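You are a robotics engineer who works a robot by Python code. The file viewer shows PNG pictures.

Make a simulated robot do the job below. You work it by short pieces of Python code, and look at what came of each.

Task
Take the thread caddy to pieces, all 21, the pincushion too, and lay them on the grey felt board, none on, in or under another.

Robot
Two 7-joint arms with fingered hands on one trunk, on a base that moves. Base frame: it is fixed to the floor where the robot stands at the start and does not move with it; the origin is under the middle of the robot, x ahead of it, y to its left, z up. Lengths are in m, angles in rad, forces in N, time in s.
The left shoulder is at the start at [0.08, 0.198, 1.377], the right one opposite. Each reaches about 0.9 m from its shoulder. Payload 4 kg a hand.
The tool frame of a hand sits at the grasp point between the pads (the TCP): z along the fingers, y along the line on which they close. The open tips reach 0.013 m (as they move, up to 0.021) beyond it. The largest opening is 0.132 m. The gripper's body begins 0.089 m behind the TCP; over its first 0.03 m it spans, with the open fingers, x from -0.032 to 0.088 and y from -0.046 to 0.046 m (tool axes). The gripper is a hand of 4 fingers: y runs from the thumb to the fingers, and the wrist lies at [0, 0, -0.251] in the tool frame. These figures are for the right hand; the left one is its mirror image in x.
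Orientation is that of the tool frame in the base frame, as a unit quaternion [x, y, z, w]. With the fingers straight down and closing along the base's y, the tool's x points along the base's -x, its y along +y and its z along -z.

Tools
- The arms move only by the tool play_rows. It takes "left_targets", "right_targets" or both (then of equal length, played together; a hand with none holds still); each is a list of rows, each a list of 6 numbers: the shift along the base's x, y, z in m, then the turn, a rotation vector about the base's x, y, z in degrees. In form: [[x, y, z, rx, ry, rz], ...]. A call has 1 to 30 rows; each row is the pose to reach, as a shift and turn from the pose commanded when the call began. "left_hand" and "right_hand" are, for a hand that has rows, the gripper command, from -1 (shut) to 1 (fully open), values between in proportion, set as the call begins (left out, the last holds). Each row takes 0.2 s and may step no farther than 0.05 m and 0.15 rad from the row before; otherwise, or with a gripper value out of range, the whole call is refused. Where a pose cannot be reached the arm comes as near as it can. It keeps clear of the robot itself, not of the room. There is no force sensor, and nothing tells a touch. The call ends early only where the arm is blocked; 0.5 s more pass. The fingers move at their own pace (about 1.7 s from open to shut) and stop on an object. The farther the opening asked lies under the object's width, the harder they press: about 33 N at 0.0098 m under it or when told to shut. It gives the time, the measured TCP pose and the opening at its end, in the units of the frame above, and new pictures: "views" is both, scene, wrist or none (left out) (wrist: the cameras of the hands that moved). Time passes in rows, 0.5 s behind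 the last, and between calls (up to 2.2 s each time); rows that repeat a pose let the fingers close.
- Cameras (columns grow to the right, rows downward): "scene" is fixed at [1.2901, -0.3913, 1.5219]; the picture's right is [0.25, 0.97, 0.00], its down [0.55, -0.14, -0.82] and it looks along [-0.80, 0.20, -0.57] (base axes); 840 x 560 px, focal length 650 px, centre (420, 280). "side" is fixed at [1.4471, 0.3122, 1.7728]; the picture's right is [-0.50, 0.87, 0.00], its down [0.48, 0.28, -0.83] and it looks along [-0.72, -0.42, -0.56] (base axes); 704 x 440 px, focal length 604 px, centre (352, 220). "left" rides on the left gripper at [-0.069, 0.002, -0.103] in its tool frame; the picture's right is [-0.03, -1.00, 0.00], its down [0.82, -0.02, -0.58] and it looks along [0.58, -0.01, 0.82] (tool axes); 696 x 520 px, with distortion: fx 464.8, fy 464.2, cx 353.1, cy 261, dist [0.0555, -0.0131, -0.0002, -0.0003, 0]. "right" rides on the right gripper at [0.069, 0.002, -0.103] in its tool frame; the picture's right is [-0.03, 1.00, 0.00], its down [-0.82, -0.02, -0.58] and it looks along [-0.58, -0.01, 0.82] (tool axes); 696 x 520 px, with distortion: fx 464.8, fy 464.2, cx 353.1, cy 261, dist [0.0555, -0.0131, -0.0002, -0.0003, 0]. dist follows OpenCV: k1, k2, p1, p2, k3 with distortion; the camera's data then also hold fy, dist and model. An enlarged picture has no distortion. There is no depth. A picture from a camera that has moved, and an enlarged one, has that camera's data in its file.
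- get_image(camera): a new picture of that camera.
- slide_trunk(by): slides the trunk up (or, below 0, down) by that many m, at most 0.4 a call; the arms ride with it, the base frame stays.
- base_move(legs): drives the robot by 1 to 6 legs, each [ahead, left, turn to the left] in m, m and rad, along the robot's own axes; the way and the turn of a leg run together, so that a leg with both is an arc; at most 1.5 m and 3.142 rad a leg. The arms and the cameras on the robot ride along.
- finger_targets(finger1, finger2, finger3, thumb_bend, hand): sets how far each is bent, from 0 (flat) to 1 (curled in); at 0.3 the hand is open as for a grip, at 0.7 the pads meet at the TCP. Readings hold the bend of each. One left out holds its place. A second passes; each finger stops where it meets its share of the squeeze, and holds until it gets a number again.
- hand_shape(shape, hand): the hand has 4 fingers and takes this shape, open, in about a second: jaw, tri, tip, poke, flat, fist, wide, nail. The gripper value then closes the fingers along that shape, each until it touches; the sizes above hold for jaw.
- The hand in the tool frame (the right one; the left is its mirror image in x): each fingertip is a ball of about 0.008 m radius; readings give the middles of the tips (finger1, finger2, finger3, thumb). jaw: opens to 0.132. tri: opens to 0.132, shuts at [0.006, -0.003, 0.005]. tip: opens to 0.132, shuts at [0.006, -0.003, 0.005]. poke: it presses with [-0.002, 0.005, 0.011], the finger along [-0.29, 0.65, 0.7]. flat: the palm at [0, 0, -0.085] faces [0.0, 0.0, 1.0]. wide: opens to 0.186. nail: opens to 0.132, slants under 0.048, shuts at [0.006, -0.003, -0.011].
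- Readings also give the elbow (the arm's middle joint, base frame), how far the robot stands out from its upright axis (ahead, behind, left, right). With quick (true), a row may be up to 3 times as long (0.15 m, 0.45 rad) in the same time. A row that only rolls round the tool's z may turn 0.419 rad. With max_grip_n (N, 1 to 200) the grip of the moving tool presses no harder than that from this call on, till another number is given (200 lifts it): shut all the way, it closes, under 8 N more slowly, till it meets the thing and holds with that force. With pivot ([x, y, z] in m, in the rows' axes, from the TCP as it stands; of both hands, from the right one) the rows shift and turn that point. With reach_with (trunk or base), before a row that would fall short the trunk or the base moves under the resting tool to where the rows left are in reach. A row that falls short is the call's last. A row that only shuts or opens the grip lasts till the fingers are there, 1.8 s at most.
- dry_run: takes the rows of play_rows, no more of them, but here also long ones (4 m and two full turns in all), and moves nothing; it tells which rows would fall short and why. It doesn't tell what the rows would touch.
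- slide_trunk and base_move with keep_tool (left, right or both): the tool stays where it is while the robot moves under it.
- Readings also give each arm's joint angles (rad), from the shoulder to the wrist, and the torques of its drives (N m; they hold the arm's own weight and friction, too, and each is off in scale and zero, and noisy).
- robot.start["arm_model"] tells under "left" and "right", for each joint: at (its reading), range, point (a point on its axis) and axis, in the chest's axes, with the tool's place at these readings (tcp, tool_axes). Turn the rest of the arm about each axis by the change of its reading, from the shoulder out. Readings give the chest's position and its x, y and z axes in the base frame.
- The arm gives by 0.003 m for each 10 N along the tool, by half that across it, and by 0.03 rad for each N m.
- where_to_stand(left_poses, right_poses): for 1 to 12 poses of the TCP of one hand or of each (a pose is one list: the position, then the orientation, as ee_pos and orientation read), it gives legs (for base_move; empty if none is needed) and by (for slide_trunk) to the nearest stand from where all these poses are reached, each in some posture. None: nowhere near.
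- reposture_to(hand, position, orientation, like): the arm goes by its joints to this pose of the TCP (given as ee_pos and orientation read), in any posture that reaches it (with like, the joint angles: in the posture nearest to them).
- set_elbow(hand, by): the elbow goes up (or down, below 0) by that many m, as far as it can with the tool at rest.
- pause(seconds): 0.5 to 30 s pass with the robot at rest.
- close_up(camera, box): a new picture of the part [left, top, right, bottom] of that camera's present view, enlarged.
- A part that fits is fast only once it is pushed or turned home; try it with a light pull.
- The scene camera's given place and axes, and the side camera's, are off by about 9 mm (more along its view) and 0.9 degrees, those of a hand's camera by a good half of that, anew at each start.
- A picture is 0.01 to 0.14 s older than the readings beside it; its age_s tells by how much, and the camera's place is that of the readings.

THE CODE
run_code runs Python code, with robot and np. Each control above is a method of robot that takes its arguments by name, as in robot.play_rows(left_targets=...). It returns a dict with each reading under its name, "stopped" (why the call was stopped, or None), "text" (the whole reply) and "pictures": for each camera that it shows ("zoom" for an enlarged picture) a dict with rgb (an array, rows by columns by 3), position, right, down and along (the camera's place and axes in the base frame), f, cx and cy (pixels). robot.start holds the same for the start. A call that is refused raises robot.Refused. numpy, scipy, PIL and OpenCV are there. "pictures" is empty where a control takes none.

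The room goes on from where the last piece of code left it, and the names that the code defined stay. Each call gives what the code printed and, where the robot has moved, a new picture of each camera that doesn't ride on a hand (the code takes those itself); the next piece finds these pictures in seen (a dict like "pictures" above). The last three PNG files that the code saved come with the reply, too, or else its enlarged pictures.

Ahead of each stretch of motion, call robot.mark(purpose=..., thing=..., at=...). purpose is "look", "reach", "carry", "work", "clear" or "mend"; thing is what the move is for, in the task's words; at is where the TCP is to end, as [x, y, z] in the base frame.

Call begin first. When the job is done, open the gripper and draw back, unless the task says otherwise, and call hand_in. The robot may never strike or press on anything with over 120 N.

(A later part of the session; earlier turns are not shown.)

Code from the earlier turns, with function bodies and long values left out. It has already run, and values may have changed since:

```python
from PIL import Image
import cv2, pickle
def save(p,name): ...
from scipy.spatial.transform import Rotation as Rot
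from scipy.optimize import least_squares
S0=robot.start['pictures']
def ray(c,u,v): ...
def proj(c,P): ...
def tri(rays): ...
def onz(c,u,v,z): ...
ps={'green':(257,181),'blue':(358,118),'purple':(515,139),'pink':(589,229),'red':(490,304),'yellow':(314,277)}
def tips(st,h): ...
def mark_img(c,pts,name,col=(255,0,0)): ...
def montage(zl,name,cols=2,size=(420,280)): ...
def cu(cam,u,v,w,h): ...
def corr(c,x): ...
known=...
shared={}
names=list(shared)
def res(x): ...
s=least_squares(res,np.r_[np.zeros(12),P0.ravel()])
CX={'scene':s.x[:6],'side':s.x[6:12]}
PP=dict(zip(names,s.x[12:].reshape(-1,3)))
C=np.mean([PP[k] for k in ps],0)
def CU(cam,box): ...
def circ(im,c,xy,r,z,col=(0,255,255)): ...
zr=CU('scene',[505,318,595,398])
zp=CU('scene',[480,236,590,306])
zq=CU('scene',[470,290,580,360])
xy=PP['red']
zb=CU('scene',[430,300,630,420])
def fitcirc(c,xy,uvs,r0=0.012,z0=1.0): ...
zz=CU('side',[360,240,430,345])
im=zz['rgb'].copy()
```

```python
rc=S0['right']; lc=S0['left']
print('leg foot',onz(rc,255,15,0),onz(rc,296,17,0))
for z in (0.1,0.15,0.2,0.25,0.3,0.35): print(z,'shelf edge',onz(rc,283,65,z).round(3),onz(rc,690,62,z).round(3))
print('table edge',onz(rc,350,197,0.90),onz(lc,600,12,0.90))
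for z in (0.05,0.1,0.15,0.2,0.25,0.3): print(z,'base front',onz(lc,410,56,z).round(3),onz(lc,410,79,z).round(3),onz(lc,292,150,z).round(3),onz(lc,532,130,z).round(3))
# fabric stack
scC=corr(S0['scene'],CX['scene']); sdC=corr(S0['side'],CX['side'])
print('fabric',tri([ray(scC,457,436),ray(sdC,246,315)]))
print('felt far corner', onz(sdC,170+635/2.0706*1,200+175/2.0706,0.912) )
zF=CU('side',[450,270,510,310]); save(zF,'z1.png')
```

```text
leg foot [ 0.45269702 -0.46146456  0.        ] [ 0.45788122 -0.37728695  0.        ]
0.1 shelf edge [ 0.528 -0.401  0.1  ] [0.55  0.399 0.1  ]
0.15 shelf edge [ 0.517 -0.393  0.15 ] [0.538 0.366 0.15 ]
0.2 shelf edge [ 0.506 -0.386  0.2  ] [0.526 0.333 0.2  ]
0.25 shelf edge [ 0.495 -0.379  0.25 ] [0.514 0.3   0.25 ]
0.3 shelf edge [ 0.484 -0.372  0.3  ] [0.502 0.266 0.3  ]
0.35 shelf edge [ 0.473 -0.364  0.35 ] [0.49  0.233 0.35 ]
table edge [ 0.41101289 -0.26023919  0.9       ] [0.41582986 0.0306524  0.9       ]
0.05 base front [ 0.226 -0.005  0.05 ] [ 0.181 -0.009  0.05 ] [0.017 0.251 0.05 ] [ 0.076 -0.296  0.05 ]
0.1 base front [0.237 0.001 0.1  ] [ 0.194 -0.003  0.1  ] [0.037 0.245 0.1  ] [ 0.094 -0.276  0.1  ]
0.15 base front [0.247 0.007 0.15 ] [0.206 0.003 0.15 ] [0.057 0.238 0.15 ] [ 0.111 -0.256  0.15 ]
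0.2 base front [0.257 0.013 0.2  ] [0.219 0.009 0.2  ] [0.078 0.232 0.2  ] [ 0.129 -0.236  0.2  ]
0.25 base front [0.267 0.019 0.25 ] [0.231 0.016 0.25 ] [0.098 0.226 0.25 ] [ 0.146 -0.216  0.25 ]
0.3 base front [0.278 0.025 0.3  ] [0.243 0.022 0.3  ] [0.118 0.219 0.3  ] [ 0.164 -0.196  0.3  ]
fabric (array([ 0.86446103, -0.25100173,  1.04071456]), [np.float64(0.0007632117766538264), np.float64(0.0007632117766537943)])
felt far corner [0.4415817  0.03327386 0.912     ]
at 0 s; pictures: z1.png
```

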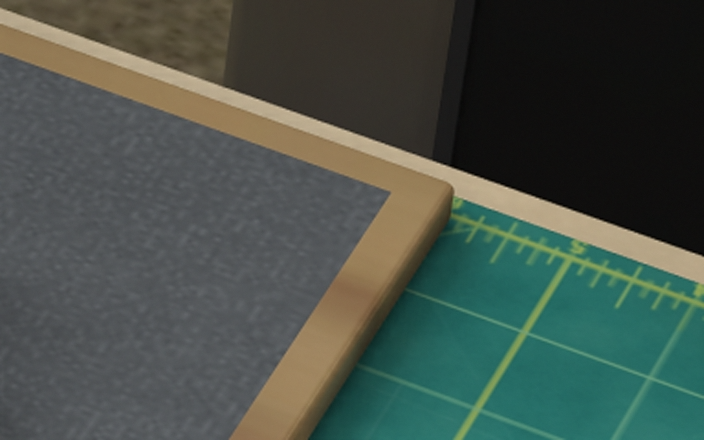

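```python
AM=robot.start['arm_model']
def fk(h,q):
    m=AM[h]; R=np.eye(3); t=np.zeros(3); pts=[]
    for i in range(7):
        a=np.array(m['axis'][i]);a/=np.linalg.norm(a);p=np.array(m['point'][i])
        pts.append(R@p+t)
        Ri=Rot.from_rotvec(a*(q[i]-m['at'][i])).as_matrix()
        t=t+R@(p-Ri@p); R=R@Ri
    return R@np.array(m['tcp'])+t, R@np.array(m['tool_axes']).T, np.array(pts)
def ik(h,P,R,chest,q0=None):
    m=AM[h]; lo,hi=np.array(m['range']).T
    q0=np.array(m['at']) if q0 is None else np.array(q0)
    q0=np.clip(q0,lo+0.02,hi-0.02)
    def f(q):
        p,r,_=fk(h,q); return np.r_[(p+chest-P)*100,Rot.from_matrix(r@R.as_matrix().T).as_rotvec()*30,(q-q0)*0.03]
    s=least_squares(f,q0,bounds=(lo+0.01,hi-0.01)); return s.x,np.linalg.norm(s.fun[:3])*10,np.linalg.norm(s.fun[3:6])/30
DOWN=Rot.from_quat([0,1,0,0])
for bx in (0.12,0.15):
  ch=np.array([bx,0,1.377]); print('base',bx)
  for P in [(0.706,-0.0785,1.01),(0.706,-0.0785,1.1),(0.668,-0.015,1.1),(0.632,-0.08,1.16),(0.558,-0.08,1.1),(0.47,-0.2,0.92),(0.47,-0.43,0.92),(0.47,-0.3,1.08),(0.75,-0.43,0.92),(0.75,-0.25,0.92),(0.68,-0.43,0.92)]:
    q,e,er=ik('right',np.array(P),DOWN,ch); print(P,q.round(2),round(e,1),round(er,3))
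```

```text
base 0.12
(0.706, -0.0785, 1.01) [-0.23  0.39  0.66  0.94  2.05  2.64  0.7 ] 0.0 0.0
(0.706, -0.0785, 1.1) [-0.23  0.39  1.08  0.59  1.85  2.85  0.51] 0.0 0.0
(0.668, -0.015, 1.1) [-0.37  0.28  1.22  0.56  1.85  2.85  0.65] 0.0 0.0
(0.632, -0.08, 1.16) [-0.26  0.18  1.65  0.22  1.85  2.85  0.55] 23.3 0.001
(0.558, -0.08, 1.1) [-0.32 -0.45  1.65  0.92  1.85  2.85  0.6 ] 27.3 0.061
(0.47, -0.2, 0.92) [ 0.01 -0.66  0.92  1.69  2.12  2.55  0.54] 0.0 0.0
(0.47, -0.43, 0.92) [ 0.71 -0.42  1.02  1.3   2.2   2.45 -0.08] 0.0 0.0
(0.47, -0.3, 1.08) [ 0.36 -0.98  1.65  1.47  1.85  2.85 -0.08] 23.3 0.078
(0.75, -0.43, 0.92) [0.4  0.9  0.13 0.5  2.55 1.86 0.58] 0.0 0.0
(0.75, -0.25, 0.92) [0.1  0.55 0.42 0.72 2.43 2.09 0.76] 0.0 0.0
(0.68, -0.43, 0.92) [0.45 0.43 0.53 0.78 2.39 2.15 0.37] 0.0 0.0
base 0.15
(0.706, -0.0785, 1.01) [-0.24  0.25  0.77  1.02  1.93  2.77  0.61] 0.0 0.0
(0.706, -0.0785, 1.1) [-0.24  0.21  1.3   0.54  1.85  2.85  0.53] 0.0 0.0
(0.668, -0.015, 1.1) [-0.39  0.12  1.41  0.53  1.85  2.85  0.68] 0.0 0.0
(0.632, -0.08, 1.16) [-0.28  0.05  1.65  0.38  1.85  2.85  0.57] 48.1 0.024
(0.558, -0.08, 1.1) [-0.34 -0.64  1.65  1.14  1.85  2.85  0.63] 32.1 0.089
(0.47, -0.2, 0.92) [ 0.01 -0.76  0.9   1.8   2.13  2.53  0.55] 0.0 0.0
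(0.47, -0.43, 0.92) [ 0.77 -0.51  1.05  1.36  2.19  2.45 -0.14] 0.0 0.0
(0.47, -0.3, 1.08) [ 0.4  -1.13  1.65  1.62  1.85  2.85 -0.12] 21.4 0.074
(0.75, -0.43, 0.92) [0.42 0.66 0.35 0.64 2.47 2.02 0.48] 0.0 0.0
(0.75, -0.25, 0.92) [0.1  0.38 0.55 0.84 2.37 2.2  0.69] 0.0 0.0
(0.68, -0.43, 0.92) [0.48 0.28 0.63 0.87 2.34 2.23 0.3 ] 0.0 0.0
at 0 s; pictures: none, as the robot has not moved
```

```python
for bx,tz in ((0.10,1.427),(0.12,1.427),(0.14,1.427)):
  ch=np.array([bx,0,tz]); print('base',bx)
  for P in [(0.706,-0.0785,0.98),(0.706,-0.0785,1.1),(0.668,-0.015,0.98),(0.632,-0.08,1.13),(0.632,-0.08,1.16),(0.558,-0.08,1.08),(0.558,-0.08,1.1),(0.596,-0.144,1.1),(0.47,-0.2,0.92),(0.47,-0.3,1.05),(0.75,-0.43,0.92),(0.75,-0.25,0.92),(0.68,-0.43,0.92)]:
    q,e,er=ik('right',np.array(P),DOWN,ch); print(P,q.round(2),round(e,1),round(er,3))
```

```text
base 0.1
(0.706, -0.0785, 0.98) [-0.22  0.47  0.48  0.81  2.37  2.19  1.02] 0.0 0.0
(0.706, -0.0785, 1.1) [-0.22  0.51  0.65  0.86  1.95  2.75  0.6 ] 0.0 0.0
(0.668, -0.015, 0.98) [-0.36  0.38  0.54  0.89  2.33  2.26  1.11] 0.0 0.0
(0.632, -0.08, 1.13) [-0.25  0.06  1.36  0.64  1.85  2.85  0.54] 0.0 0.0
(0.632, -0.08, 1.16) [-0.25  0.09  1.51  0.46  1.85  2.85  0.54] 0.0 0.0
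(0.558, -0.08, 1.08) [-0.3  -0.33  1.4   0.98  1.85  2.85  0.58] 0.0 0.0
(0.558, -0.08, 1.1) [-0.3  -0.36  1.54  0.87  1.85  2.85  0.58] 0.0 0.0
(0.596, -0.144, 1.1) [-0.13 -0.22  1.44  0.83  1.85  2.85  0.41] 0.0 0.0
(0.47, -0.2, 0.92) [ 0.01 -0.58  0.84  1.55  2.31  2.28  0.73] 0.0 0.0
(0.47, -0.3, 1.05) [ 0.34 -0.73  1.4   1.38  1.88  2.82 -0.03] 0.0 0.0
(0.75, -0.43, 0.92) [ 0.39  1.17 -0.21  0.33  2.71  1.49  0.75] 13.3 0.034
(0.75, -0.25, 0.92) [0.09 0.77 0.17 0.54 2.59 1.78 0.93] 0.0 0.0
(0.68, -0.43, 0.92) [0.43 0.59 0.32 0.64 2.54 1.88 0.53] 0.0 0.0
base 0.12
(0.706, -0.0785, 0.98) [-0.23  0.37  0.55  0.88  2.33  2.26  0.99] 0.0 0.0
(0.706, -0.0785, 1.1) [-0.23  0.4   0.76  0.89  1.85  2.85  0.51] 0.0 0.0
(0.668, -0.015, 0.98) [-0.37  0.28  0.59  0.96  2.29  2.32  1.09] 0.0 0.0
(0.632, -0.08, 1.13) [-0.26 -0.05  1.47  0.64  1.85  2.85  0.55] 0.0 0.0
(0.632, -0.08, 1.16) [-0.26 -0.03  1.63  0.46  1.85  2.85  0.55] 0.0 0.0
(0.558, -0.08, 1.08) [-0.32 -0.44  1.47  1.02  1.85  2.85  0.6 ] 0.0 0.0
(0.558, -0.08, 1.1) [-0.32 -0.47  1.61  0.92  1.85  2.85  0.6 ] 0.0 0.0
(0.596, -0.144, 1.1) [-0.13 -0.33  1.53  0.86  1.85  2.85  0.42] 0.0 0.0
(0.47, -0.2, 0.92) [ 0.01 -0.65  0.84  1.62  2.32  2.27  0.74] 0.0 0.0
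(0.47, -0.3, 1.05) [ 0.36 -0.81  1.41  1.45  1.89  2.82 -0.04] 0.0 0.0
(0.75, -0.43, 0.92) [ 0.4   1.16 -0.21  0.33  2.7   1.52  0.73] 2.5 0.006
(0.75, -0.25, 0.92) [0.1  0.6  0.3  0.64 2.54 1.88 0.87] 0.0 0.0
(0.68, -0.43, 0.92) [0.45 0.47 0.42 0.71 2.51 1.95 0.48] 0.0 0.0
base 0.14
(0.706, -0.0785, 0.98) [-0.24  0.27  0.61  0.95  2.29  2.32  0.95] 0.0 0.0
(0.706, -0.0785, 1.1) [-0.24  0.27  0.94  0.85  1.85  2.85  0.52] 0.0 0.0
(0.668, -0.015, 0.98) [-0.39  0.2   0.64  1.03  2.25  2.38  1.06] 0.0 0.0
(0.632, -0.08, 1.13) [-0.28 -0.17  1.58  0.65  1.85  2.85  0.56] 0.0 0.0
(0.632, -0.08, 1.16) [-0.28 -0.12  1.65  0.54  1.85  2.85  0.56] 10.7 0.011
(0.558, -0.08, 1.08) [-0.33 -0.55  1.53  1.08  1.85  2.85  0.62] 0.0 0.0
(0.558, -0.08, 1.1) [-0.33 -0.58  1.65  0.99  1.85  2.85  0.62] 1.7 0.004
(0.596, -0.144, 1.1) [-0.14 -0.45  1.6   0.91  1.85  2.85  0.42] 0.0 0.0
(0.47, -0.2, 0.92) [ 0.01 -0.71  0.83  1.68  2.33  2.26  0.75] 0.0 0.0
(0.47, -0.3, 1.05) [ 0.39 -0.89  1.41  1.53  1.89  2.81 -0.06] 0.0 0.0
(0.75, -0.43, 0.92) [0.41 0.84 0.11 0.49 2.61 1.73 0.63] 0.0 0.0
(0.75, -0.25, 0.92) [0.1  0.47 0.4  0.73 2.5  1.96 0.83] 0.0 0.0
(0.68, -0.43, 0.92) [0.47 0.36 0.49 0.78 2.48 2.   0.44] 0.0 0.0
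at 0 s; pictures: none, as the robot has not moved
```

```python
robot.mark(purpose='reach',thing='pincushion',at=[0.632,-0.0795,1.078])
r=robot.slide_trunk(by=0.05); print(r['stopped'],r['right_ee_pos'])
r=robot.base_move(legs=[[0.11,0,0]]); print(r['text'])
st=r
```

```text
None [0.3804, -0.2583, 1.0381]
t: 3.0
left_ee_pos: [0.484, 0.1157, 1.0347]
left_orientation: [0.0, 1.0, 0.0, -0.002]
left_width: 0.1316
left_shape: jaw
left_bend: [0.3, 0.3, 0.3, 0.3]
left_fingertips: [[-0.0182, 0.0741, 0.0048], [0.0183, 0.0741, 0.0052], [0.0186, -0.0741, 0.005], [-0.0179, -0.0747, 0.005]]
left_joint angles: [-0.271, -0.81, 1.456, 1.347, 2.035, 2.651, -2.405]
left_joint torques: [-0.68, 3.78, 10.34, 6.76, -0.13, 0.1, 0.09]
left_elbow: [0.1957, 0.1956, 1.1951]
right_ee_pos: [0.4923, -0.2577, 1.0371]
right_orientation: [0.001, 1.0, 0.0, -0.003]
right_width: 0.1318
right_shape: jaw
right_bend: [0.3, 0.3, 0.3, 0.3]
right_fingertips: [[0.0184, 0.0741, 0.0048], [-0.0182, 0.0747, 0.0049], [-0.0177, -0.0738, 0.005], [0.0183, -0.0737, 0.0052]]
right_joint angles: [0.197, -0.702, 1.318, 1.435, 1.881, 2.824, 0.113]
right_joint torques: [-2.91, 2.81, 11.7, 6.62, -0.23, 0.16, -0.18]
right_elbow: [0.2057, -0.1989, 1.1817]
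trunk travel left (down, up): [-0.834, 0.006]
robot x, y, heading: [0.1062, -0.0008, -0.003]
stands out: [0.469, 0.275, 0.297, 0.34]
chest position: [0.1138, -0.0009, 1.4236]
chest axes: [[1.0, 0.0, -0.0041], [0.0, 1.0, 0.0003], [0.0041, -0.0003, 1.0]]
at 3 s; pictures: scene, side
```

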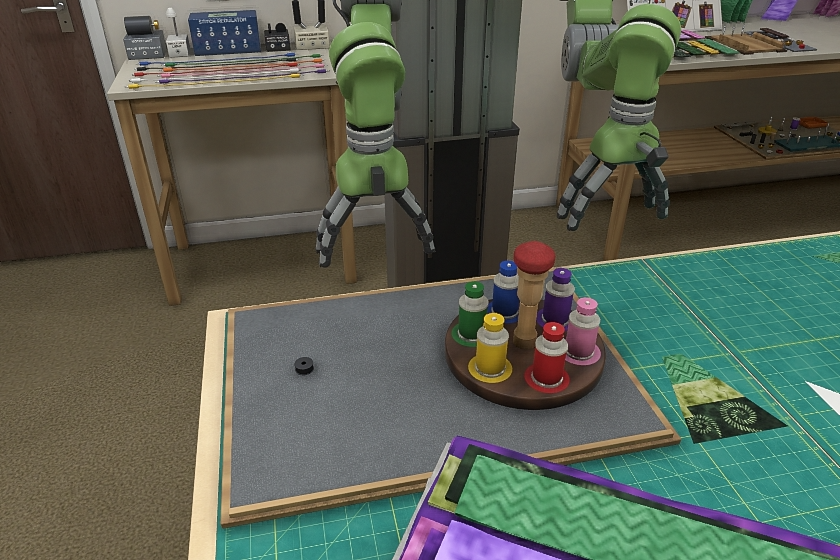

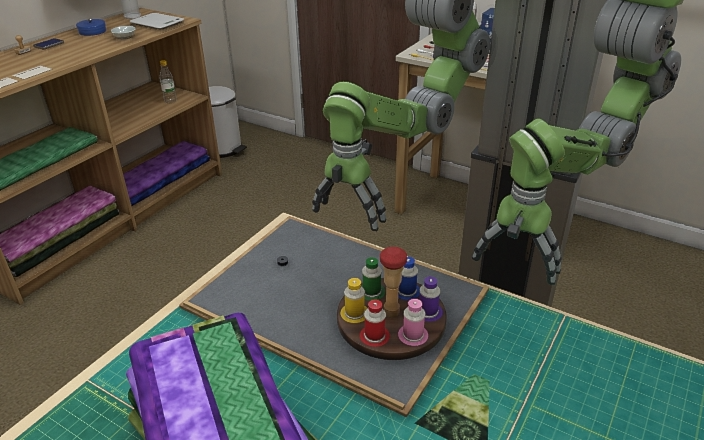

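```python
zA2=CU('scene',[300,180,450,280]); mark_img(zA2,tips(st,'right'),'z1.png')
zC2=CU('side',[295,165,405,235]); mark_img(zC2,tips(st,'right'),'z2.png')
r1=robot.get_image(camera='right')['pictures']['right']
mark_img(r1,[PP[k] for k in PP]+list(tips(st,'right')),'r.png')
print({a:b for a,b in r1.items() if a!='rgb'})
```

```text
{'position': array([ 0.4238, -0.2564,  1.1394]), 'right': array([2.580e-02, 9.997e-01, 8.000e-04]), 'down': array([ 0.8188, -0.0216,  0.5738]), 'along': array([ 0.5736, -0.0141, -0.819 ]), 'f': 464.8, 'cx': 353.1, 'cy': 261.0, 'fy': 464.2, 'dist': array([ 0.0555, -0.0131, -0.0002, -0.0003,  0.    ]), 'model': 'radial', 'age_s': 0.04}
at 3 s; pictures: z1.png, z2.png, r.png
```

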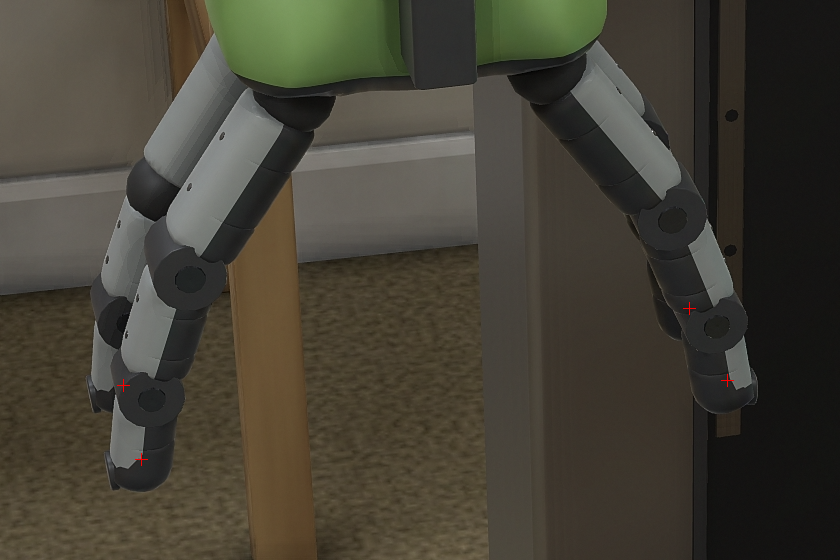

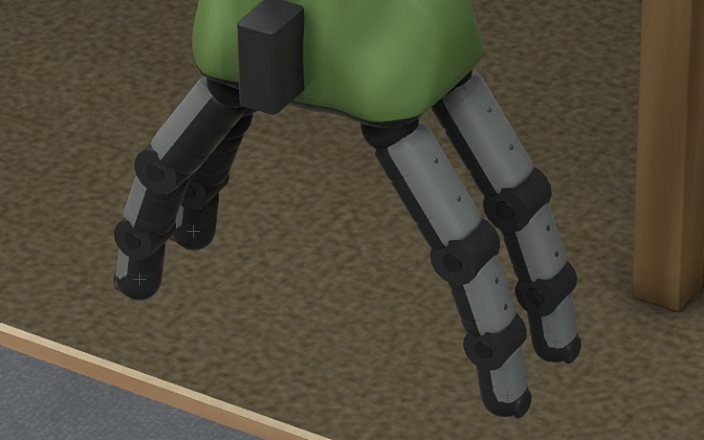

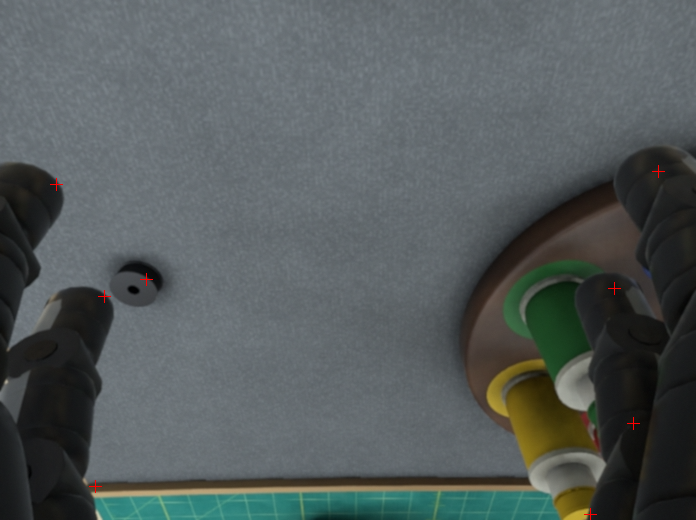

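```python
CMD={h:[np.array(st[h+'_ee_pos']),Rot.from_quat(st[h+'_orientation'])] for h in('left','right')}
def yaw(d): return Rot.from_euler('z',d,degrees=True)*DOWN
def plan(h,wps,acc=0.012,vend=0.004):
    """wps: (pos, Rot or None, blend, vmax per row on the leg to it)"""
    P0,R0=CMD[h]; L=0.045/0.135
    X=[np.zeros(6)];B=[0];V=[0];R=R0
    for p,r,b,v in wps:
        R=R if r is None else r
        X.append(np.r_[np.array(p)-P0,(R*R0.inv()).as_rotvec()*L]);B.append(b);V.append(v)
    nrm=lambda d:max(np.linalg.norm(d[:3]),np.linalg.norm(d[3:]))
    pts=[X[0]];vs=[V[1]]
    def line(a,b,v):
        n=max(1,int(nrm(b-a)/0.0005))
        for t in np.linspace(0,1,n+1)[1:]: pts.append(a+(b-a)*t);vs.append(v)
    for i in range(1,len(X)):
        if i<len(X)-1 and B[i]>0:
            d1=X[i]-X[i-1];d2=X[i+1]-X[i]
            b1=min(B[i],nrm(X[i]-pts[-1]));b2=min(B[i],nrm(d2)*(0.5 if (i<len(X)-2 and B[i+1]>0) else 1))
            a=X[i]-d1/nrm(d1)*b1;c=X[i]+d2/nrm(d2)*b2
            line(pts[-1],a,V[i])
            for t in np.linspace(0,1,60)[1:]:
                pts.append((1-t)**2*a+2*t*(1-t)*X[i]+t*t*c);vs.append(V[i]+(V[i+1]-V[i])*t)
        else: line(pts[-1],X[i],V[i])
    pts=np.array(pts);vs=np.array(vs,float)
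    ds=np.array([nrm(d) for d in np.diff(pts,axis=0)])+1e-9
    vs[0]=min(vs[0],vend);vs[-1]=min(vs[-1],vend)
    for i in range(1,len(vs)): vs[i]=min(vs[i],np.sqrt(vs[i-1]**2+2*acc*ds[i-1]))
    for i in range(len(vs)-2,-1,-1): vs[i]=min(vs[i],np.sqrt(vs[i+1]**2+2*acc*ds[i]))
    T=np.r_[0,np.cumsum(ds/(0.5*(vs[1:]+vs[:-1])))]
    n=max(1,int(np.ceil(T[-1]))); tt=np.linspace(0,T[-1],n+1)[1:]
    rows=np.array([np.interp(tt,T,pts[:,k]) for k in range(6)]).T
    rows[:,3:]=np.degrees(rows[:,3:]/L)
    return rows
def g_of(w): return float(np.clip(w/0.066-1,-1,1))
def show(r,h='right'):
    e=np.array(r[h+'_ee_pos'])-CMD[h][0]
    er=(Rot.from_quat(r[h+'_orientation'])*CMD[h][1].inv()).as_rotvec()
    print('t',r['t'],'stop',r['stopped'],'pos',r[h+'_ee_pos'],'err mm',(e*1000).round(1),'rot',er.round(3),'w',r[h+'_width'])
def play(h,rows,w=None,views='none',**kw):
    global st
    a={h+'_targets':np.asarray(rows).tolist()}
    if w is not None: a[h+'_hand']=g_of(w)
    if views!='none': a['views']=views
    r=robot.play_rows(**a,**kw); st=r
    last=np.asarray(rows)[-1]
    CMD[h]=[CMD[h][0]+last[:3],Rot.from_rotvec(np.radians(last[3:]))*CMD[h][1]]
    show(r,h)
    if r['stopped']: print(r['text']); raise RuntimeError('stopped')
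    return r
def go(wps,w=None,h='right',views='none',acc=0.012,**kw):
    rows=plan(h,wps,acc=acc); assert len(rows)<=30,len(rows)
    return play(h,rows,w,views,**kw)
def dry(wps,h='right'):
    rows=plan(h,wps); print(len(rows),'rows:',robot.dry_run(**{h+'_targets':rows[:30].tolist()})['text'])
def grip(w,h='right',**kw): return play(h,[[0]*6],w,**kw)
wp=[((0.57,-0.18,1.115),DOWN,0.06,0.04),((C[0],C[1],1.122),DOWN,0,0.04)]
print(plan('right',wp).round(3)); dry(wp)
```

```text
[[ 0.006  0.006  0.006  0.    -0.025  0.008]
 [ 0.018  0.018  0.018  0.    -0.081  0.027]
 [ 0.038  0.038  0.038  0.    -0.166  0.055]
 [ 0.061  0.062  0.059  0.    -0.259  0.086]
 [ 0.084  0.091  0.074  0.    -0.319  0.106]
 [ 0.106  0.123  0.081  0.    -0.343  0.114]
 [ 0.123  0.151  0.083  0.    -0.344  0.115]
 [ 0.135  0.17   0.084  0.    -0.344  0.115]
 [ 0.14   0.178  0.085  0.    -0.344  0.115]]
9 rows: right hand would fall short: row 2 (row 2: the arm would meet the robot's body; short by 0.013 m and 0.0 rad; another posture of the arm reaches the last pose; with reach_with the robot looks for a place from which the rows are in reach)
right fingertips at the last pose, as now bent (base frame): [[0.61, -0.005, 1.117], [0.646, -0.005, 1.117], [0.646, -0.153, 1.117], [0.61, -0.153, 1.117]]
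at 3 s; pictures: scene, side
```

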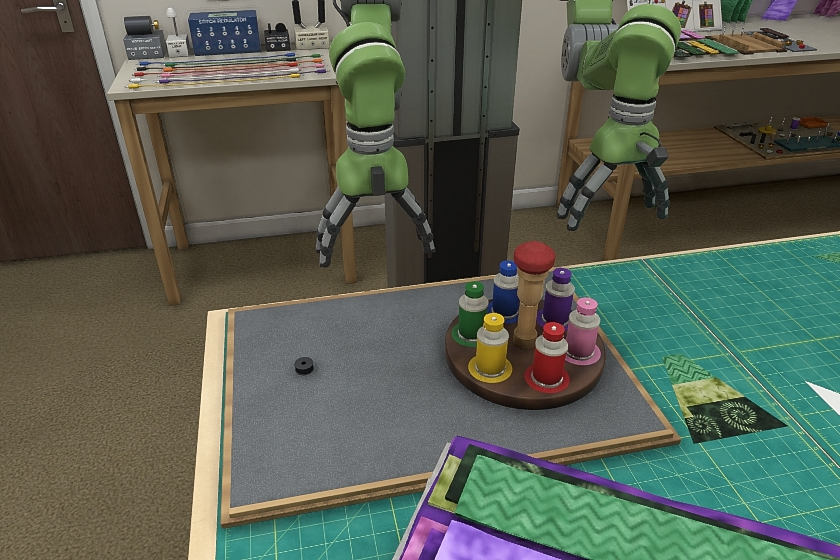

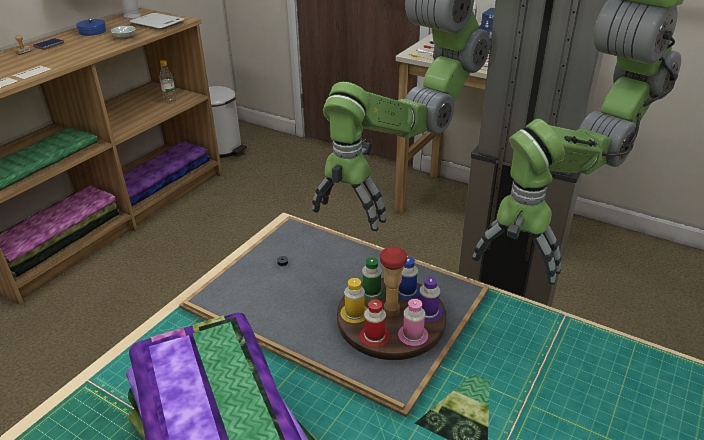

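```python
for mid in [(0.60,-0.23,1.07),(0.62,-0.2,1.10),(0.60,-0.2,1.09)]:
    wp=[(mid,DOWN,0.06,0.04),((C[0],C[1],1.122),DOWN,0,0.04)]
    dry(wp)
def dryto(pts,h='right'):
    P0,R0=CMD[h]
    rows=[list(np.array(p)-P0)+list(np.degrees((r*R0.inv()).as_rotvec())) for p,r in pts]
    return robot.dry_run(**{h+'_targets':rows})['text'].split('\n')[0]
for P in [(0.558,-0.08,1.01),(0.558,-0.08,1.06),(0.558,-0.08,1.08),(0.558,-0.08,1.10),(0.596,-0.144,1.09),(0.632,-0.08,1.13),(0.632,-0.08,1.15),(0.706,-0.08,1.1),(0.47,-0.2,0.92),(0.47,-0.2,1.02),(0.47,-0.42,0.92),(0.72,-0.42,0.92),(0.76,-0.25,0.92)]:
    print(P,dryto([((0.6,-0.23,1.04),DOWN),(P,DOWN)]))
```

```text
10 rows: every row is in reach
right fingertips at the last pose, as now bent (base frame): [[0.61, -0.005, 1.117], [0.646, -0.005, 1.117], [0.646, -0.153, 1.117], [0.61, -0.153, 1.117]]
10 rows: every row is in reach
right fingertips at the last pose, as now bent (base frame): [[0.61, -0.005, 1.117], [0.646, -0.005, 1.117], [0.646, -0.153, 1.117], [0.61, -0.153, 1.117]]
10 rows: every row is in reach
right fingertips at the last pose, as now bent (base frame): [[0.61, -0.005, 1.117], [0.646, -0.005, 1.117], [0.646, -0.153, 1.117], [0.61, -0.153, 1.117]]
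(0.558, -0.08, 1.01) every row is in reach
(0.558, -0.08, 1.06) every row is in reach
(0.558, -0.08, 1.08) every row is in reach
(0.558, -0.08, 1.1) every row is in reach
(0.596, -0.144, 1.09) every row is in reach
(0.632, -0.08, 1.13) every row is in reach
(0.632, -0.08, 1.15) every row is in reach
(0.706, -0.08, 1.1) every row is in reach
(0.47, -0.2, 0.92) every row is in reach
(0.47, -0.2, 1.02) every row is in reach
(0.47, -0.42, 0.92) every row is in reach
(0.72, -0.42, 0.92) every row is in reach
(0.76, -0.25, 0.92) every row is in reach
at 3 s; pictures: scene, side
```

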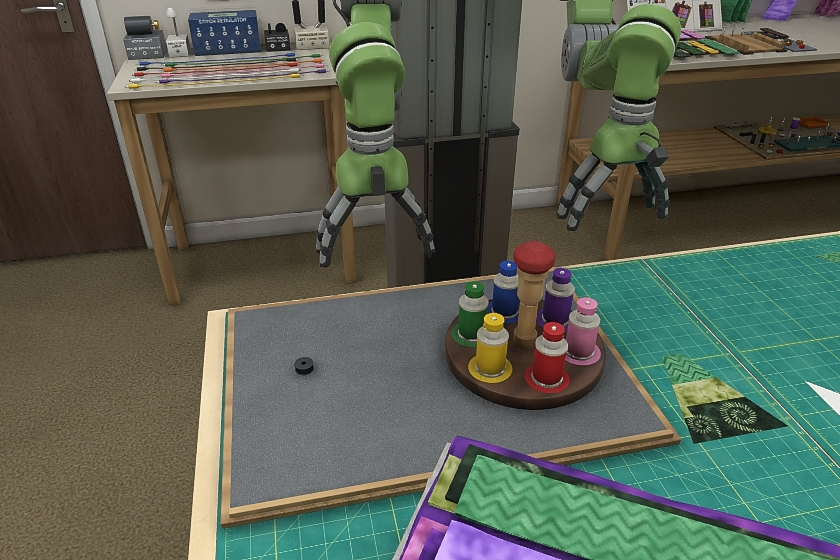

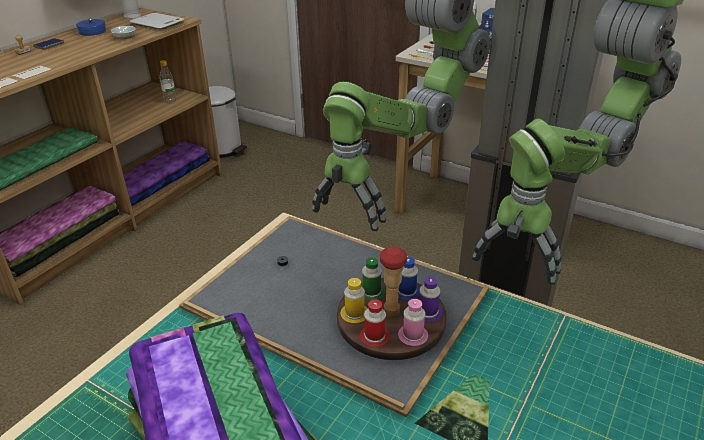

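```python
wp=[((0.615,-0.21,1.122),DOWN,0.06,0.04),((C[0],C[1],1.122),DOWN,0,0.04)]
rows=plan('right',wp); print((rows[:,:3]+CMD['right'][0]).round(3))
t=robot.dry_run(right_targets=rows.tolist())['text']; print(t)
if 'every row' in t:
    r=go(wp,w=0.07,views='wrist')
    print(r['right_fingertips'],r['chest position'],r['right_joint angles'])
    r2=r['pictures']['right']; st2=r
    mark_img(r2,[PP[k] for k in PP]+list(tips(st,'right')),'r.png')
```

```text
[[ 0.5   -0.255  1.042]
 [ 0.516 -0.249  1.053]
 [ 0.54  -0.239  1.07 ]
 [ 0.57  -0.227  1.091]
 [ 0.598 -0.209  1.109]
 [ 0.616 -0.177  1.12 ]
 [ 0.624 -0.14   1.122]
 [ 0.628 -0.109  1.122]
 [ 0.631 -0.089  1.122]
 [ 0.632 -0.08   1.122]]
every row is in reach
right fingertips at the last pose, as now bent (base frame): [[0.61, -0.005, 1.117], [0.646, -0.005, 1.117], [0.646, -0.153, 1.117], [0.61, -0.153, 1.117]]
t 6.1 stop None pos [0.6274, -0.0793, 1.1255] err mm [-4.6  0.2  3.5] rot [ 0.    -0.002  0.   ] w 0.0702
[[0.0179, 0.0433, 0.006], [-0.0174, 0.0432, 0.0058], [-0.0178, -0.0434, 0.0059], [0.0169, -0.0426, 0.0059]] [0.1097, 0.0003, 1.4277] [-0.264, -0.047, 1.466, 0.621, 1.929, 2.772, 0.621]
at 6 s; pictures: scene, side, r.png
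```

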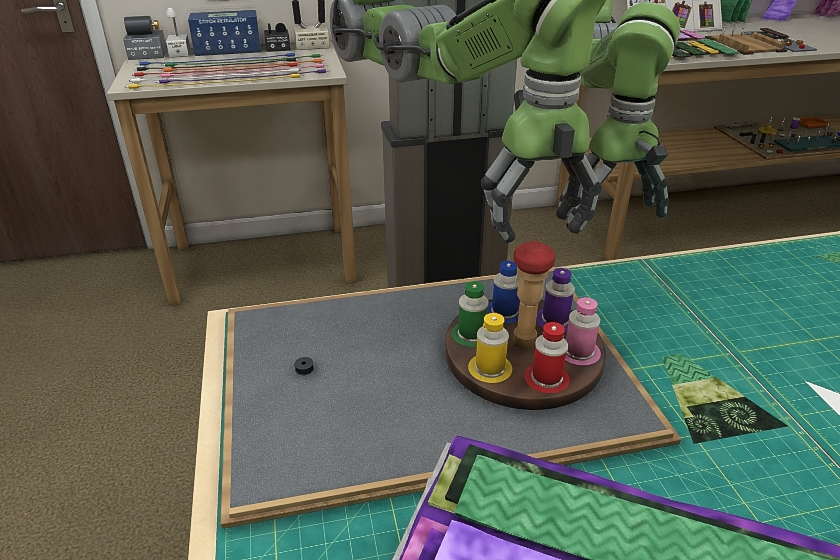

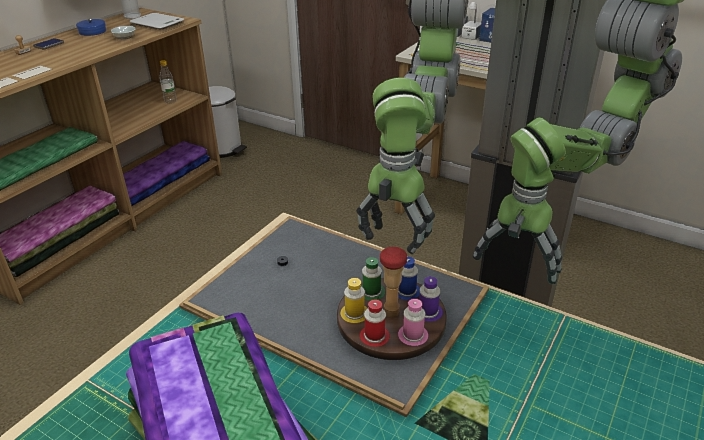

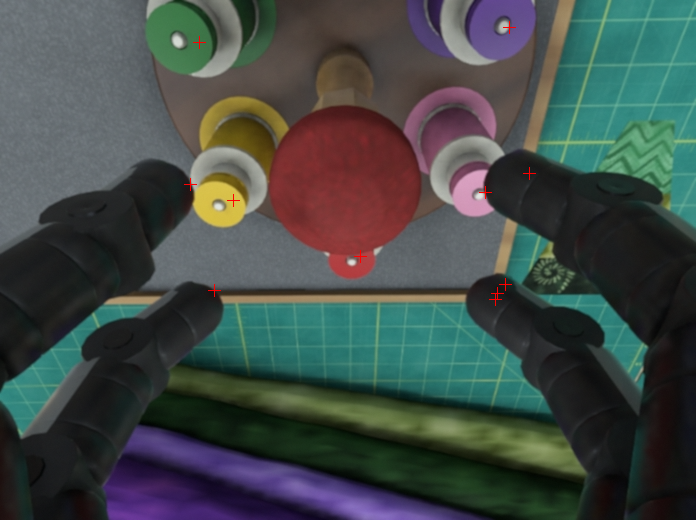

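```python
hl=robot.close_up(camera='right',box=[110,140,310,340])['pictures']['zoom']; save(hl,'z1.png')
hr=robot.close_up(camera='right',box=[420,140,620,340])['pictures']['zoom']; save(hr,'z2.png')
ht=robot.close_up(camera='right',box=[130,0,550,300])['pictures']['zoom']; save(ht,'z3.png')
for z in(hl,hr,ht): print({a:b for a,b in z.items() if a!='rgb'},z['rgb'].shape)
print(st['text'])
```

```text
{'position': array([ 0.5582, -0.079 ,  1.2284]), 'right': array([2.420e-02, 9.997e-01, 3.000e-04]), 'down': array([ 0.8145, -0.0199,  0.5798]), 'along': array([ 0.5796, -0.0138, -0.8148]), 'f': 1204.4, 'cx': 714.0, 'cy': 312.5, 'age_s': 0.045} (517, 696, 3)
{'position': array([ 0.5582, -0.079 ,  1.2284]), 'right': array([2.420e-02, 9.997e-01, 3.000e-04]), 'down': array([ 0.8145, -0.0199,  0.5798]), 'along': array([ 0.5796, -0.0138, -0.8148]), 'f': 1205.4, 'cx': -79.1, 'cy': 312.5, 'age_s': 0.045} (517, 696, 3)
{'position': array([ 0.5582, -0.079 ,  1.2284]), 'right': array([2.420e-02, 9.997e-01, 3.000e-04]), 'down': array([ 0.8145, -0.0199,  0.5798]), 'along': array([ 0.5796, -0.0138, -0.8148]), 'f': 778.6, 'cx': 369.1, 'cy': 433.7, 'age_s': 0.045} (517, 696, 3)
t: 6.1
left_ee_pos: [0.4792, 0.1176, 1.0371]
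left_orientation: [-0.001, 1.0, 0.0, -0.001]
left_width: 0.1316
left_shape: jaw
left_bend: [0.3, 0.3, 0.3, 0.3]
left_fingertips: [[-0.0182, 0.0741, 0.0048], [0.0183, 0.0741, 0.0052], [0.0186, -0.0741, 0.005], [-0.0179, -0.0747, 0.005]]
left_joint angles: [-0.272, -0.806, 1.436, 1.36, 2.044, 2.641, -2.396]
left_joint torques: [-0.43, 4.01, 10.43, 6.69, -0.07, -0.01, 0.02]
left_elbow: [0.195, 0.1949, 1.1968]
right_ee_pos: [0.6274, -0.0793, 1.1255]
right_orientation: [0.0, 1.0, 0.0, 0.001]
right_width: 0.0702
right_shape: jaw
right_bend: [0.49, 0.49, 0.49, 0.49]
right_fingertips: [[0.0179, 0.0433, 0.006], [-0.0174, 0.0432, 0.0058], [-0.0178, -0.0434, 0.0059], [0.0169, -0.0426, 0.0059]]
right_joint angles: [-0.264, -0.047, 1.466, 0.621, 1.929, 2.772, 0.621]
right_joint torques: [-3.0, 10.29, 13.51, 5.85, -0.2, 0.11, -0.15]
right_elbow: [0.3468, -0.1562, 1.2699]
right joints allow a turn about the tool's z of: [2.443, -3.84]
trunk travel left (down, up): [-0.834, 0.006]
robot x, y, heading: [0.1059, -0.0008, -0.003]
stands out: [0.579, 0.275, 0.298, 0.281]
chest position: [0.1097, 0.0003, 1.4277]
chest axes: [[1.0, 0.0, -0.0018], [0.0, 1.0, -0.0002], [0.0018, 0.0002, 1.0]]
at 6 s; pictures: z1.png, z2.png, z3.png
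```

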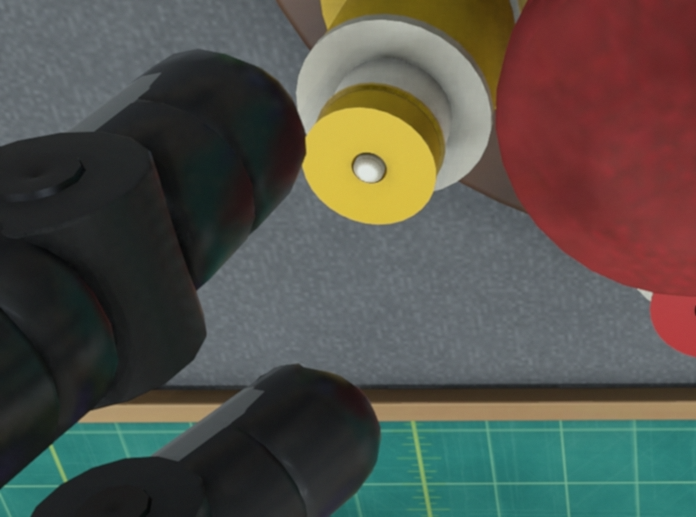

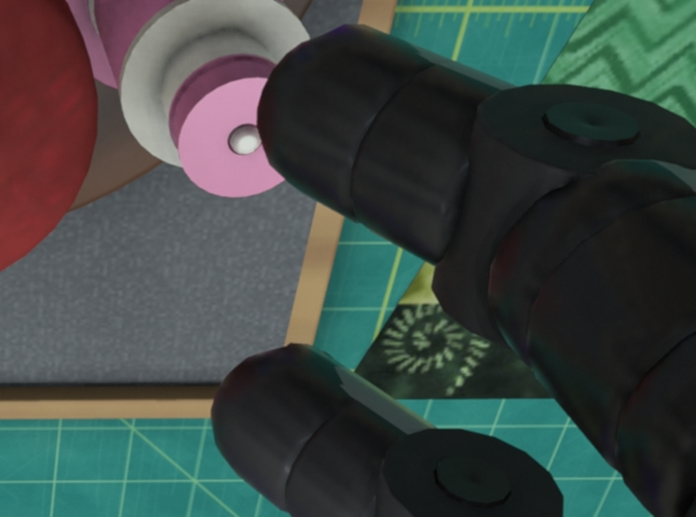

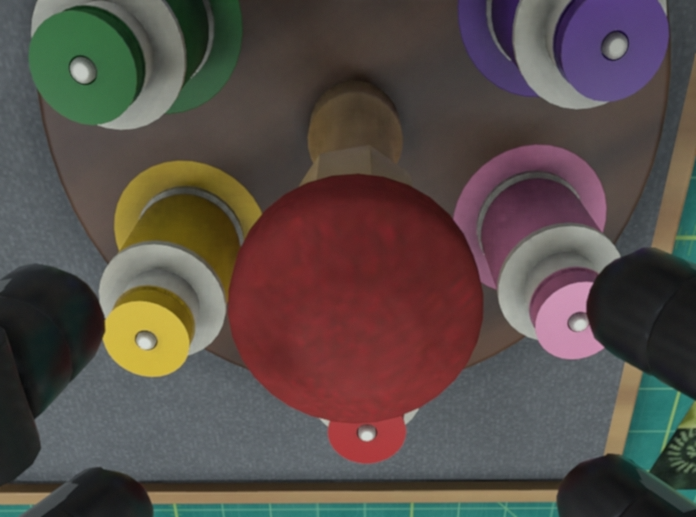

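```python
def hcorr(c,x):
    M=np.array([c['right'],c['down'],c['along']]).T
    M2=M@Rot.from_rotvec(x[3:6]).as_matrix(); d=dict(c)
    d['position']=np.array(c['position'])+M@x[:3]; d['right'],d['down'],d['along']=M2.T
    return d
def anyc(n,c,X): return hcorr(c,X[n]) if n=='right' else corr(c,X[n])
T2=tips(st2,'right'); T0=tips(robot.start,'right')
sil=[(hl,T2[3],[(305,135),(295,100),(270,72),(240,57),(295,178)]),(hl,T2[2],[(380,435),(370,402),(345,378),(320,367),(372,468)]),
(hr,T2[0],[(258,115),(268,78),(295,48),(330,31),(265,152),(290,182)]),(hr,T2[1],[(212,412),(222,380),(250,356),(280,347),(222,448)]),
(S0['right'],T0[3],[(63,198),(55,180),(35,166)]),(S0['right'],T0[2],[(114,315),(105,295),(85,287)]),(S0['right'],T0[0],[(615,185),(625,158),(650,146)]),(S0['right'],T0[1],[(575,300),(585,280),(605,273)])]
for k,uv in dict(green=(83,70),purple=(615,46),yellow=(146,340),pink=(578,322),red=(367,433)).items():
    shared[k]=shared[k][:2]+[('right',ht,uv)]
shared['black']=shared['black'][:2]+[('right',S0['right'],(157,481)),('right',r1,(134,289.5))]
def res2(x):
    X={'scene':x[:6],'side':x[6:12],'right':x[12:18]}; rb=x[18]; P=x[19:].reshape(-1,3); r=[]
    for c,Pk,uvs in sil:
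        cc=hcorr(c,X['right'])
        for uv in uvs:
            o,d=ray(cc,*uv); r.append((np.linalg.norm(np.cross(Pk-o,d))-rb)/0.0006)
    for n,c,Pk,uv in known: r+=list((proj(corr(c,X[n]),Pk)-uv)/c['f']/0.0012)
    for i,k in enumerate(names):
        for n,c,uv in shared[k]: r+=list((proj(anyc(n,c,X),P[i])-uv)/c['f']/((0.002 if c is ht else 0.005) if n=='right' else 0.0003))
    r+=list((P[:6,2]-P[:6,2].mean())/0.0003)
    r+=list((P[8:11,2]-P[8:11,2].mean())/0.0004)
    for n in ('scene','side'): r+=list(X[n][:3]/0.008)+list(X[n][3:]/0.01)
    r+=list(X['right'][:3]/0.004)+list(X['right'][3:]/0.007)+[(rb-0.008)/0.0005]
    return np.array(r)
s2=least_squares(res2,np.r_[s.x[:12],np.zeros(6),0.008,s.x[12:]])
print(s2.cost,s2.x[:19].round(4)); print(res2(s2.x).round(1))
CX={'scene':s2.x[:6],'side':s2.x[6:12]}; HX=s2.x[12:18]
PP=dict(zip(names,s2.x[19:].reshape(-1,3)))
for k in PP: print(k,PP[k].round(4))
C=np.mean([PP[k] for k in ps],0);print(C)
```

```text
56.74920783122802 [-0.0213 -0.0004 -0.0122 -0.0014  0.0063 -0.0012 -0.0005 -0.0094 -0.0005
 -0.0055 -0.0101 -0.0076  0.0043 -0.0057  0.0076 -0.0019  0.0001  0.0041
  0.0084]
[-0.6  1.   2.1  2.5 -2.8  0.8  0.9  0.5  0.5  0.2  0.6  1.2  1.3  1.2
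 -0.4 -1.7  0.9  1.1  0.5  0.  -0.2  1.1 -0.4 -2.1  2.4 -0.4 -3.2  0.2
 -1.2 -3.1  1.4 -0.6 -2.7  0.8 -1.  -0.7 -0.9 -0.3 -0.3  0.5 -0.1  0.4
  0.2  0.5  0.5 -0.4  0.5  0.2 -0.2  0.7 -0.2 -0.1 -0.1 -0.3  0.2 -0.1
  0.2 -1.1  0.6 -0.4 -0.   0.4  0.2  0.2  0.3 -0.1 -0.4 -0.1  0.5  0.
  0.4 -0.   0.2  0.  -0.4 -0.4  0.6  0.5 -0.8  0.6  0.7  0.4  0.5  0.2
 -1.  -0.3  0.1  0.1 -0.1 -0.3 -0.2  0.2 -0.1  0.   0.2  0.  -0.3 -0.
 -0.  -0.   0.1 -0.3  0.   0.5  0.5 -0.1 -1.  -0.6  1.   0.2  0.  -0.1
 -0.3  0.5  0.  -0.4 -0.1 -0.8 -0.3 -0.8 -0.5  0.1 -0.   0.5 -0.2 -0.3
 -0.2  0.4 -0.2 -0.2 -2.7 -0.1 -1.5 -0.1  0.6 -0.1 -0.1 -1.2 -0.1 -0.5
 -1.  -0.8  1.1 -1.4  1.9 -0.3  0.   0.6  0.9]
green [ 0.5941 -0.1443  1.0145]
blue [ 0.5559 -0.0809  1.0145]
purple [ 0.5922 -0.0165  1.0146]
pink [ 0.6661 -0.0155  1.0144]
red [ 0.7039 -0.079   1.0144]
yellow [ 0.6679 -0.1433  1.0144]
felt [ 0.4259 -0.4698  0.912 ]
table [ 0.3953 -0.5121  0.8984]
rail1 [ 0.8001 -0.482   0.9194]
rail2 [0.8188 0.0366 0.9192]
rail3 [0.8119 0.0369 0.9192]
black [ 0.5841 -0.3799  0.9228]
[ 0.62999833 -0.07992382  1.0144604 ]
at 6 s; pictures: none, as the robot has not moved
```

```python
CMD['right']=[np.array(st['right_ee_pos']),DOWN]
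def CU(cam,box):
    z=robot.close_up(camera=cam,box=box)['pictures']['zoom']
    return corr(z,CX[cam]) if cam in CX else hcorr(z,HX)
def HC(r=None):
    p=(r or robot.get_image(camera='right'))['pictures']['right']; return hcorr(p,HX)
robot.mark(purpose='reach',thing='pincushion',at=[C[0],C[1],1.078])
r=go([((C[0],C[1],1.078),DOWN,0,0.02)])
r=grip(0.0,max_grip_n=10,views='wrist')
print(r['right_fingertips'],r['right_joint torques'])
save(HC(r),'r.png'); save(CU('scene',[470,205,600,305]),'z1.png')
```

```text
t 7.4 stop None pos [0.6301, -0.0796, 1.0756] err mm [ 0.1  0.3 -2.4] rot [0. 0. 0.] w 0.0702
t 9.1 stop None pos [0.6299, -0.0801, 1.0755] err mm [-0.1 -0.2 -2.5] rot [0.    0.    0.002] w 0.0337
[[0.0175, 0.025, 0.0046], [-0.0182, 0.0258, 0.0051], [-0.0176, -0.0252, 0.0047], [0.0184, -0.0237, 0.0052]] [-2.99, 10.82, 14.1, 6.76, -0.16, 0.02, -0.11]
at 9 s; pictures: scene, side, r.png, z1.png
```

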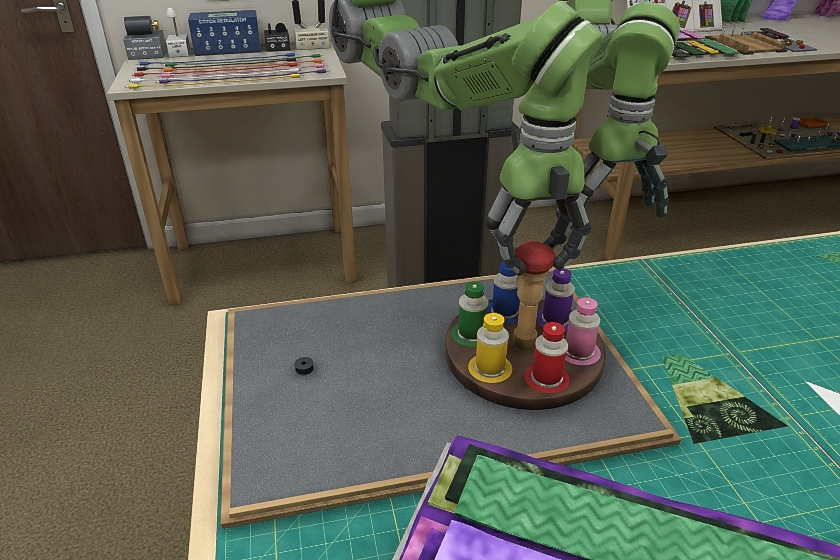

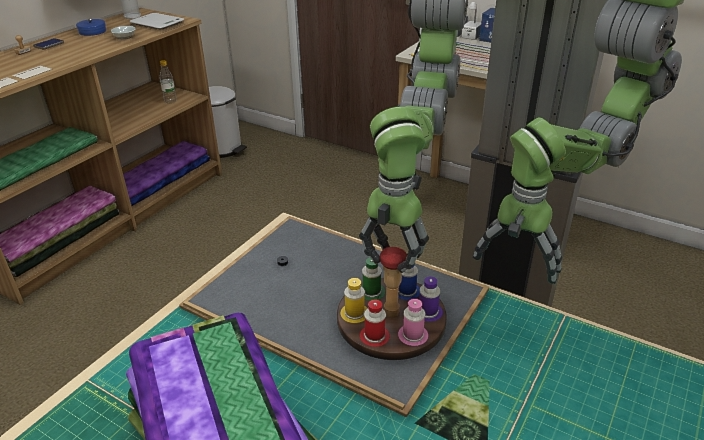

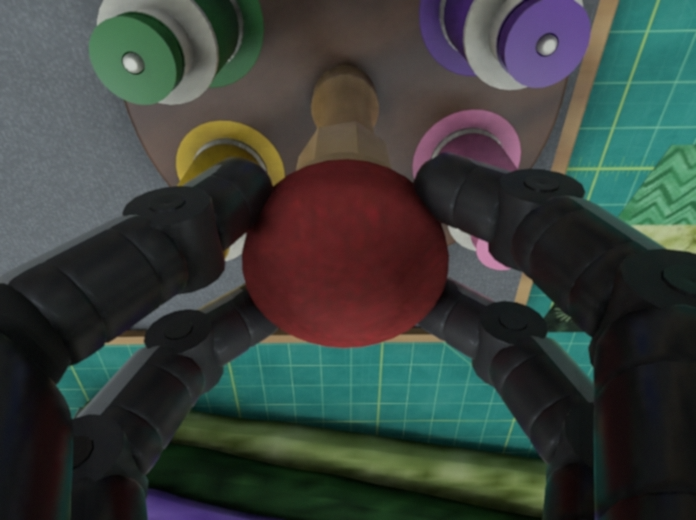

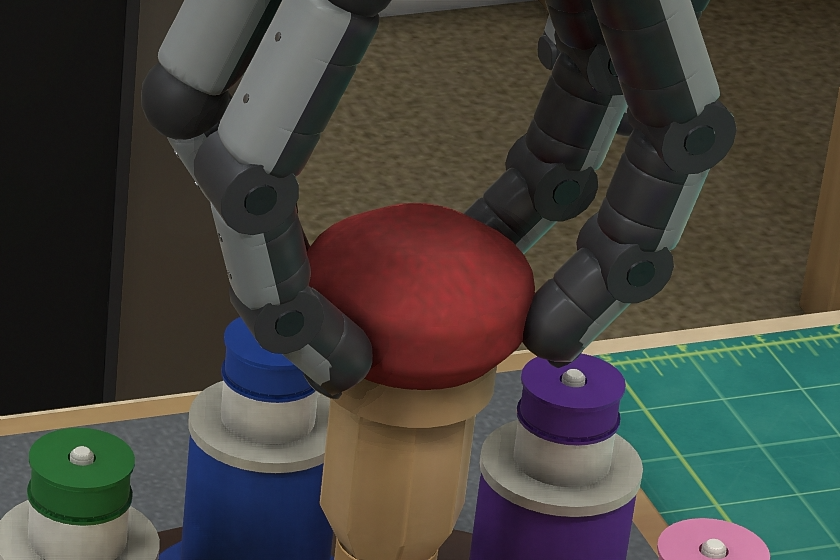

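```python
CMD['right'][0][2]=1.0755
robot.mark(purpose='carry',thing='pincushion',at=[0.50,-0.44,0.94])
r=go([((C[0],C[1],1.0875),DOWN,0,0.005)])
print(r['right_fingertips'],r['right_joint torques'])
save(CU('scene',[470,205,600,305]),'z1.png'); save(CU('scene',[430,225,630,415]),'z2.png')
```

```text
t 10.0 stop None pos [0.6304, -0.0789, 1.0848] err mm [ 0.4  1.  -2.7] rot [0. 0. 0.] w 0.03
[[0.0184, 0.021, 0.0055], [-0.0179, 0.0237, 0.0053], [-0.0185, -0.0217, 0.004], [0.0206, -0.0201, 0.0043]] [-1.9, 13.69, 15.86, 7.55, -0.69, -0.58, -0.09]
at 10 s; pictures: scene, side, z1.png, z2.png
```

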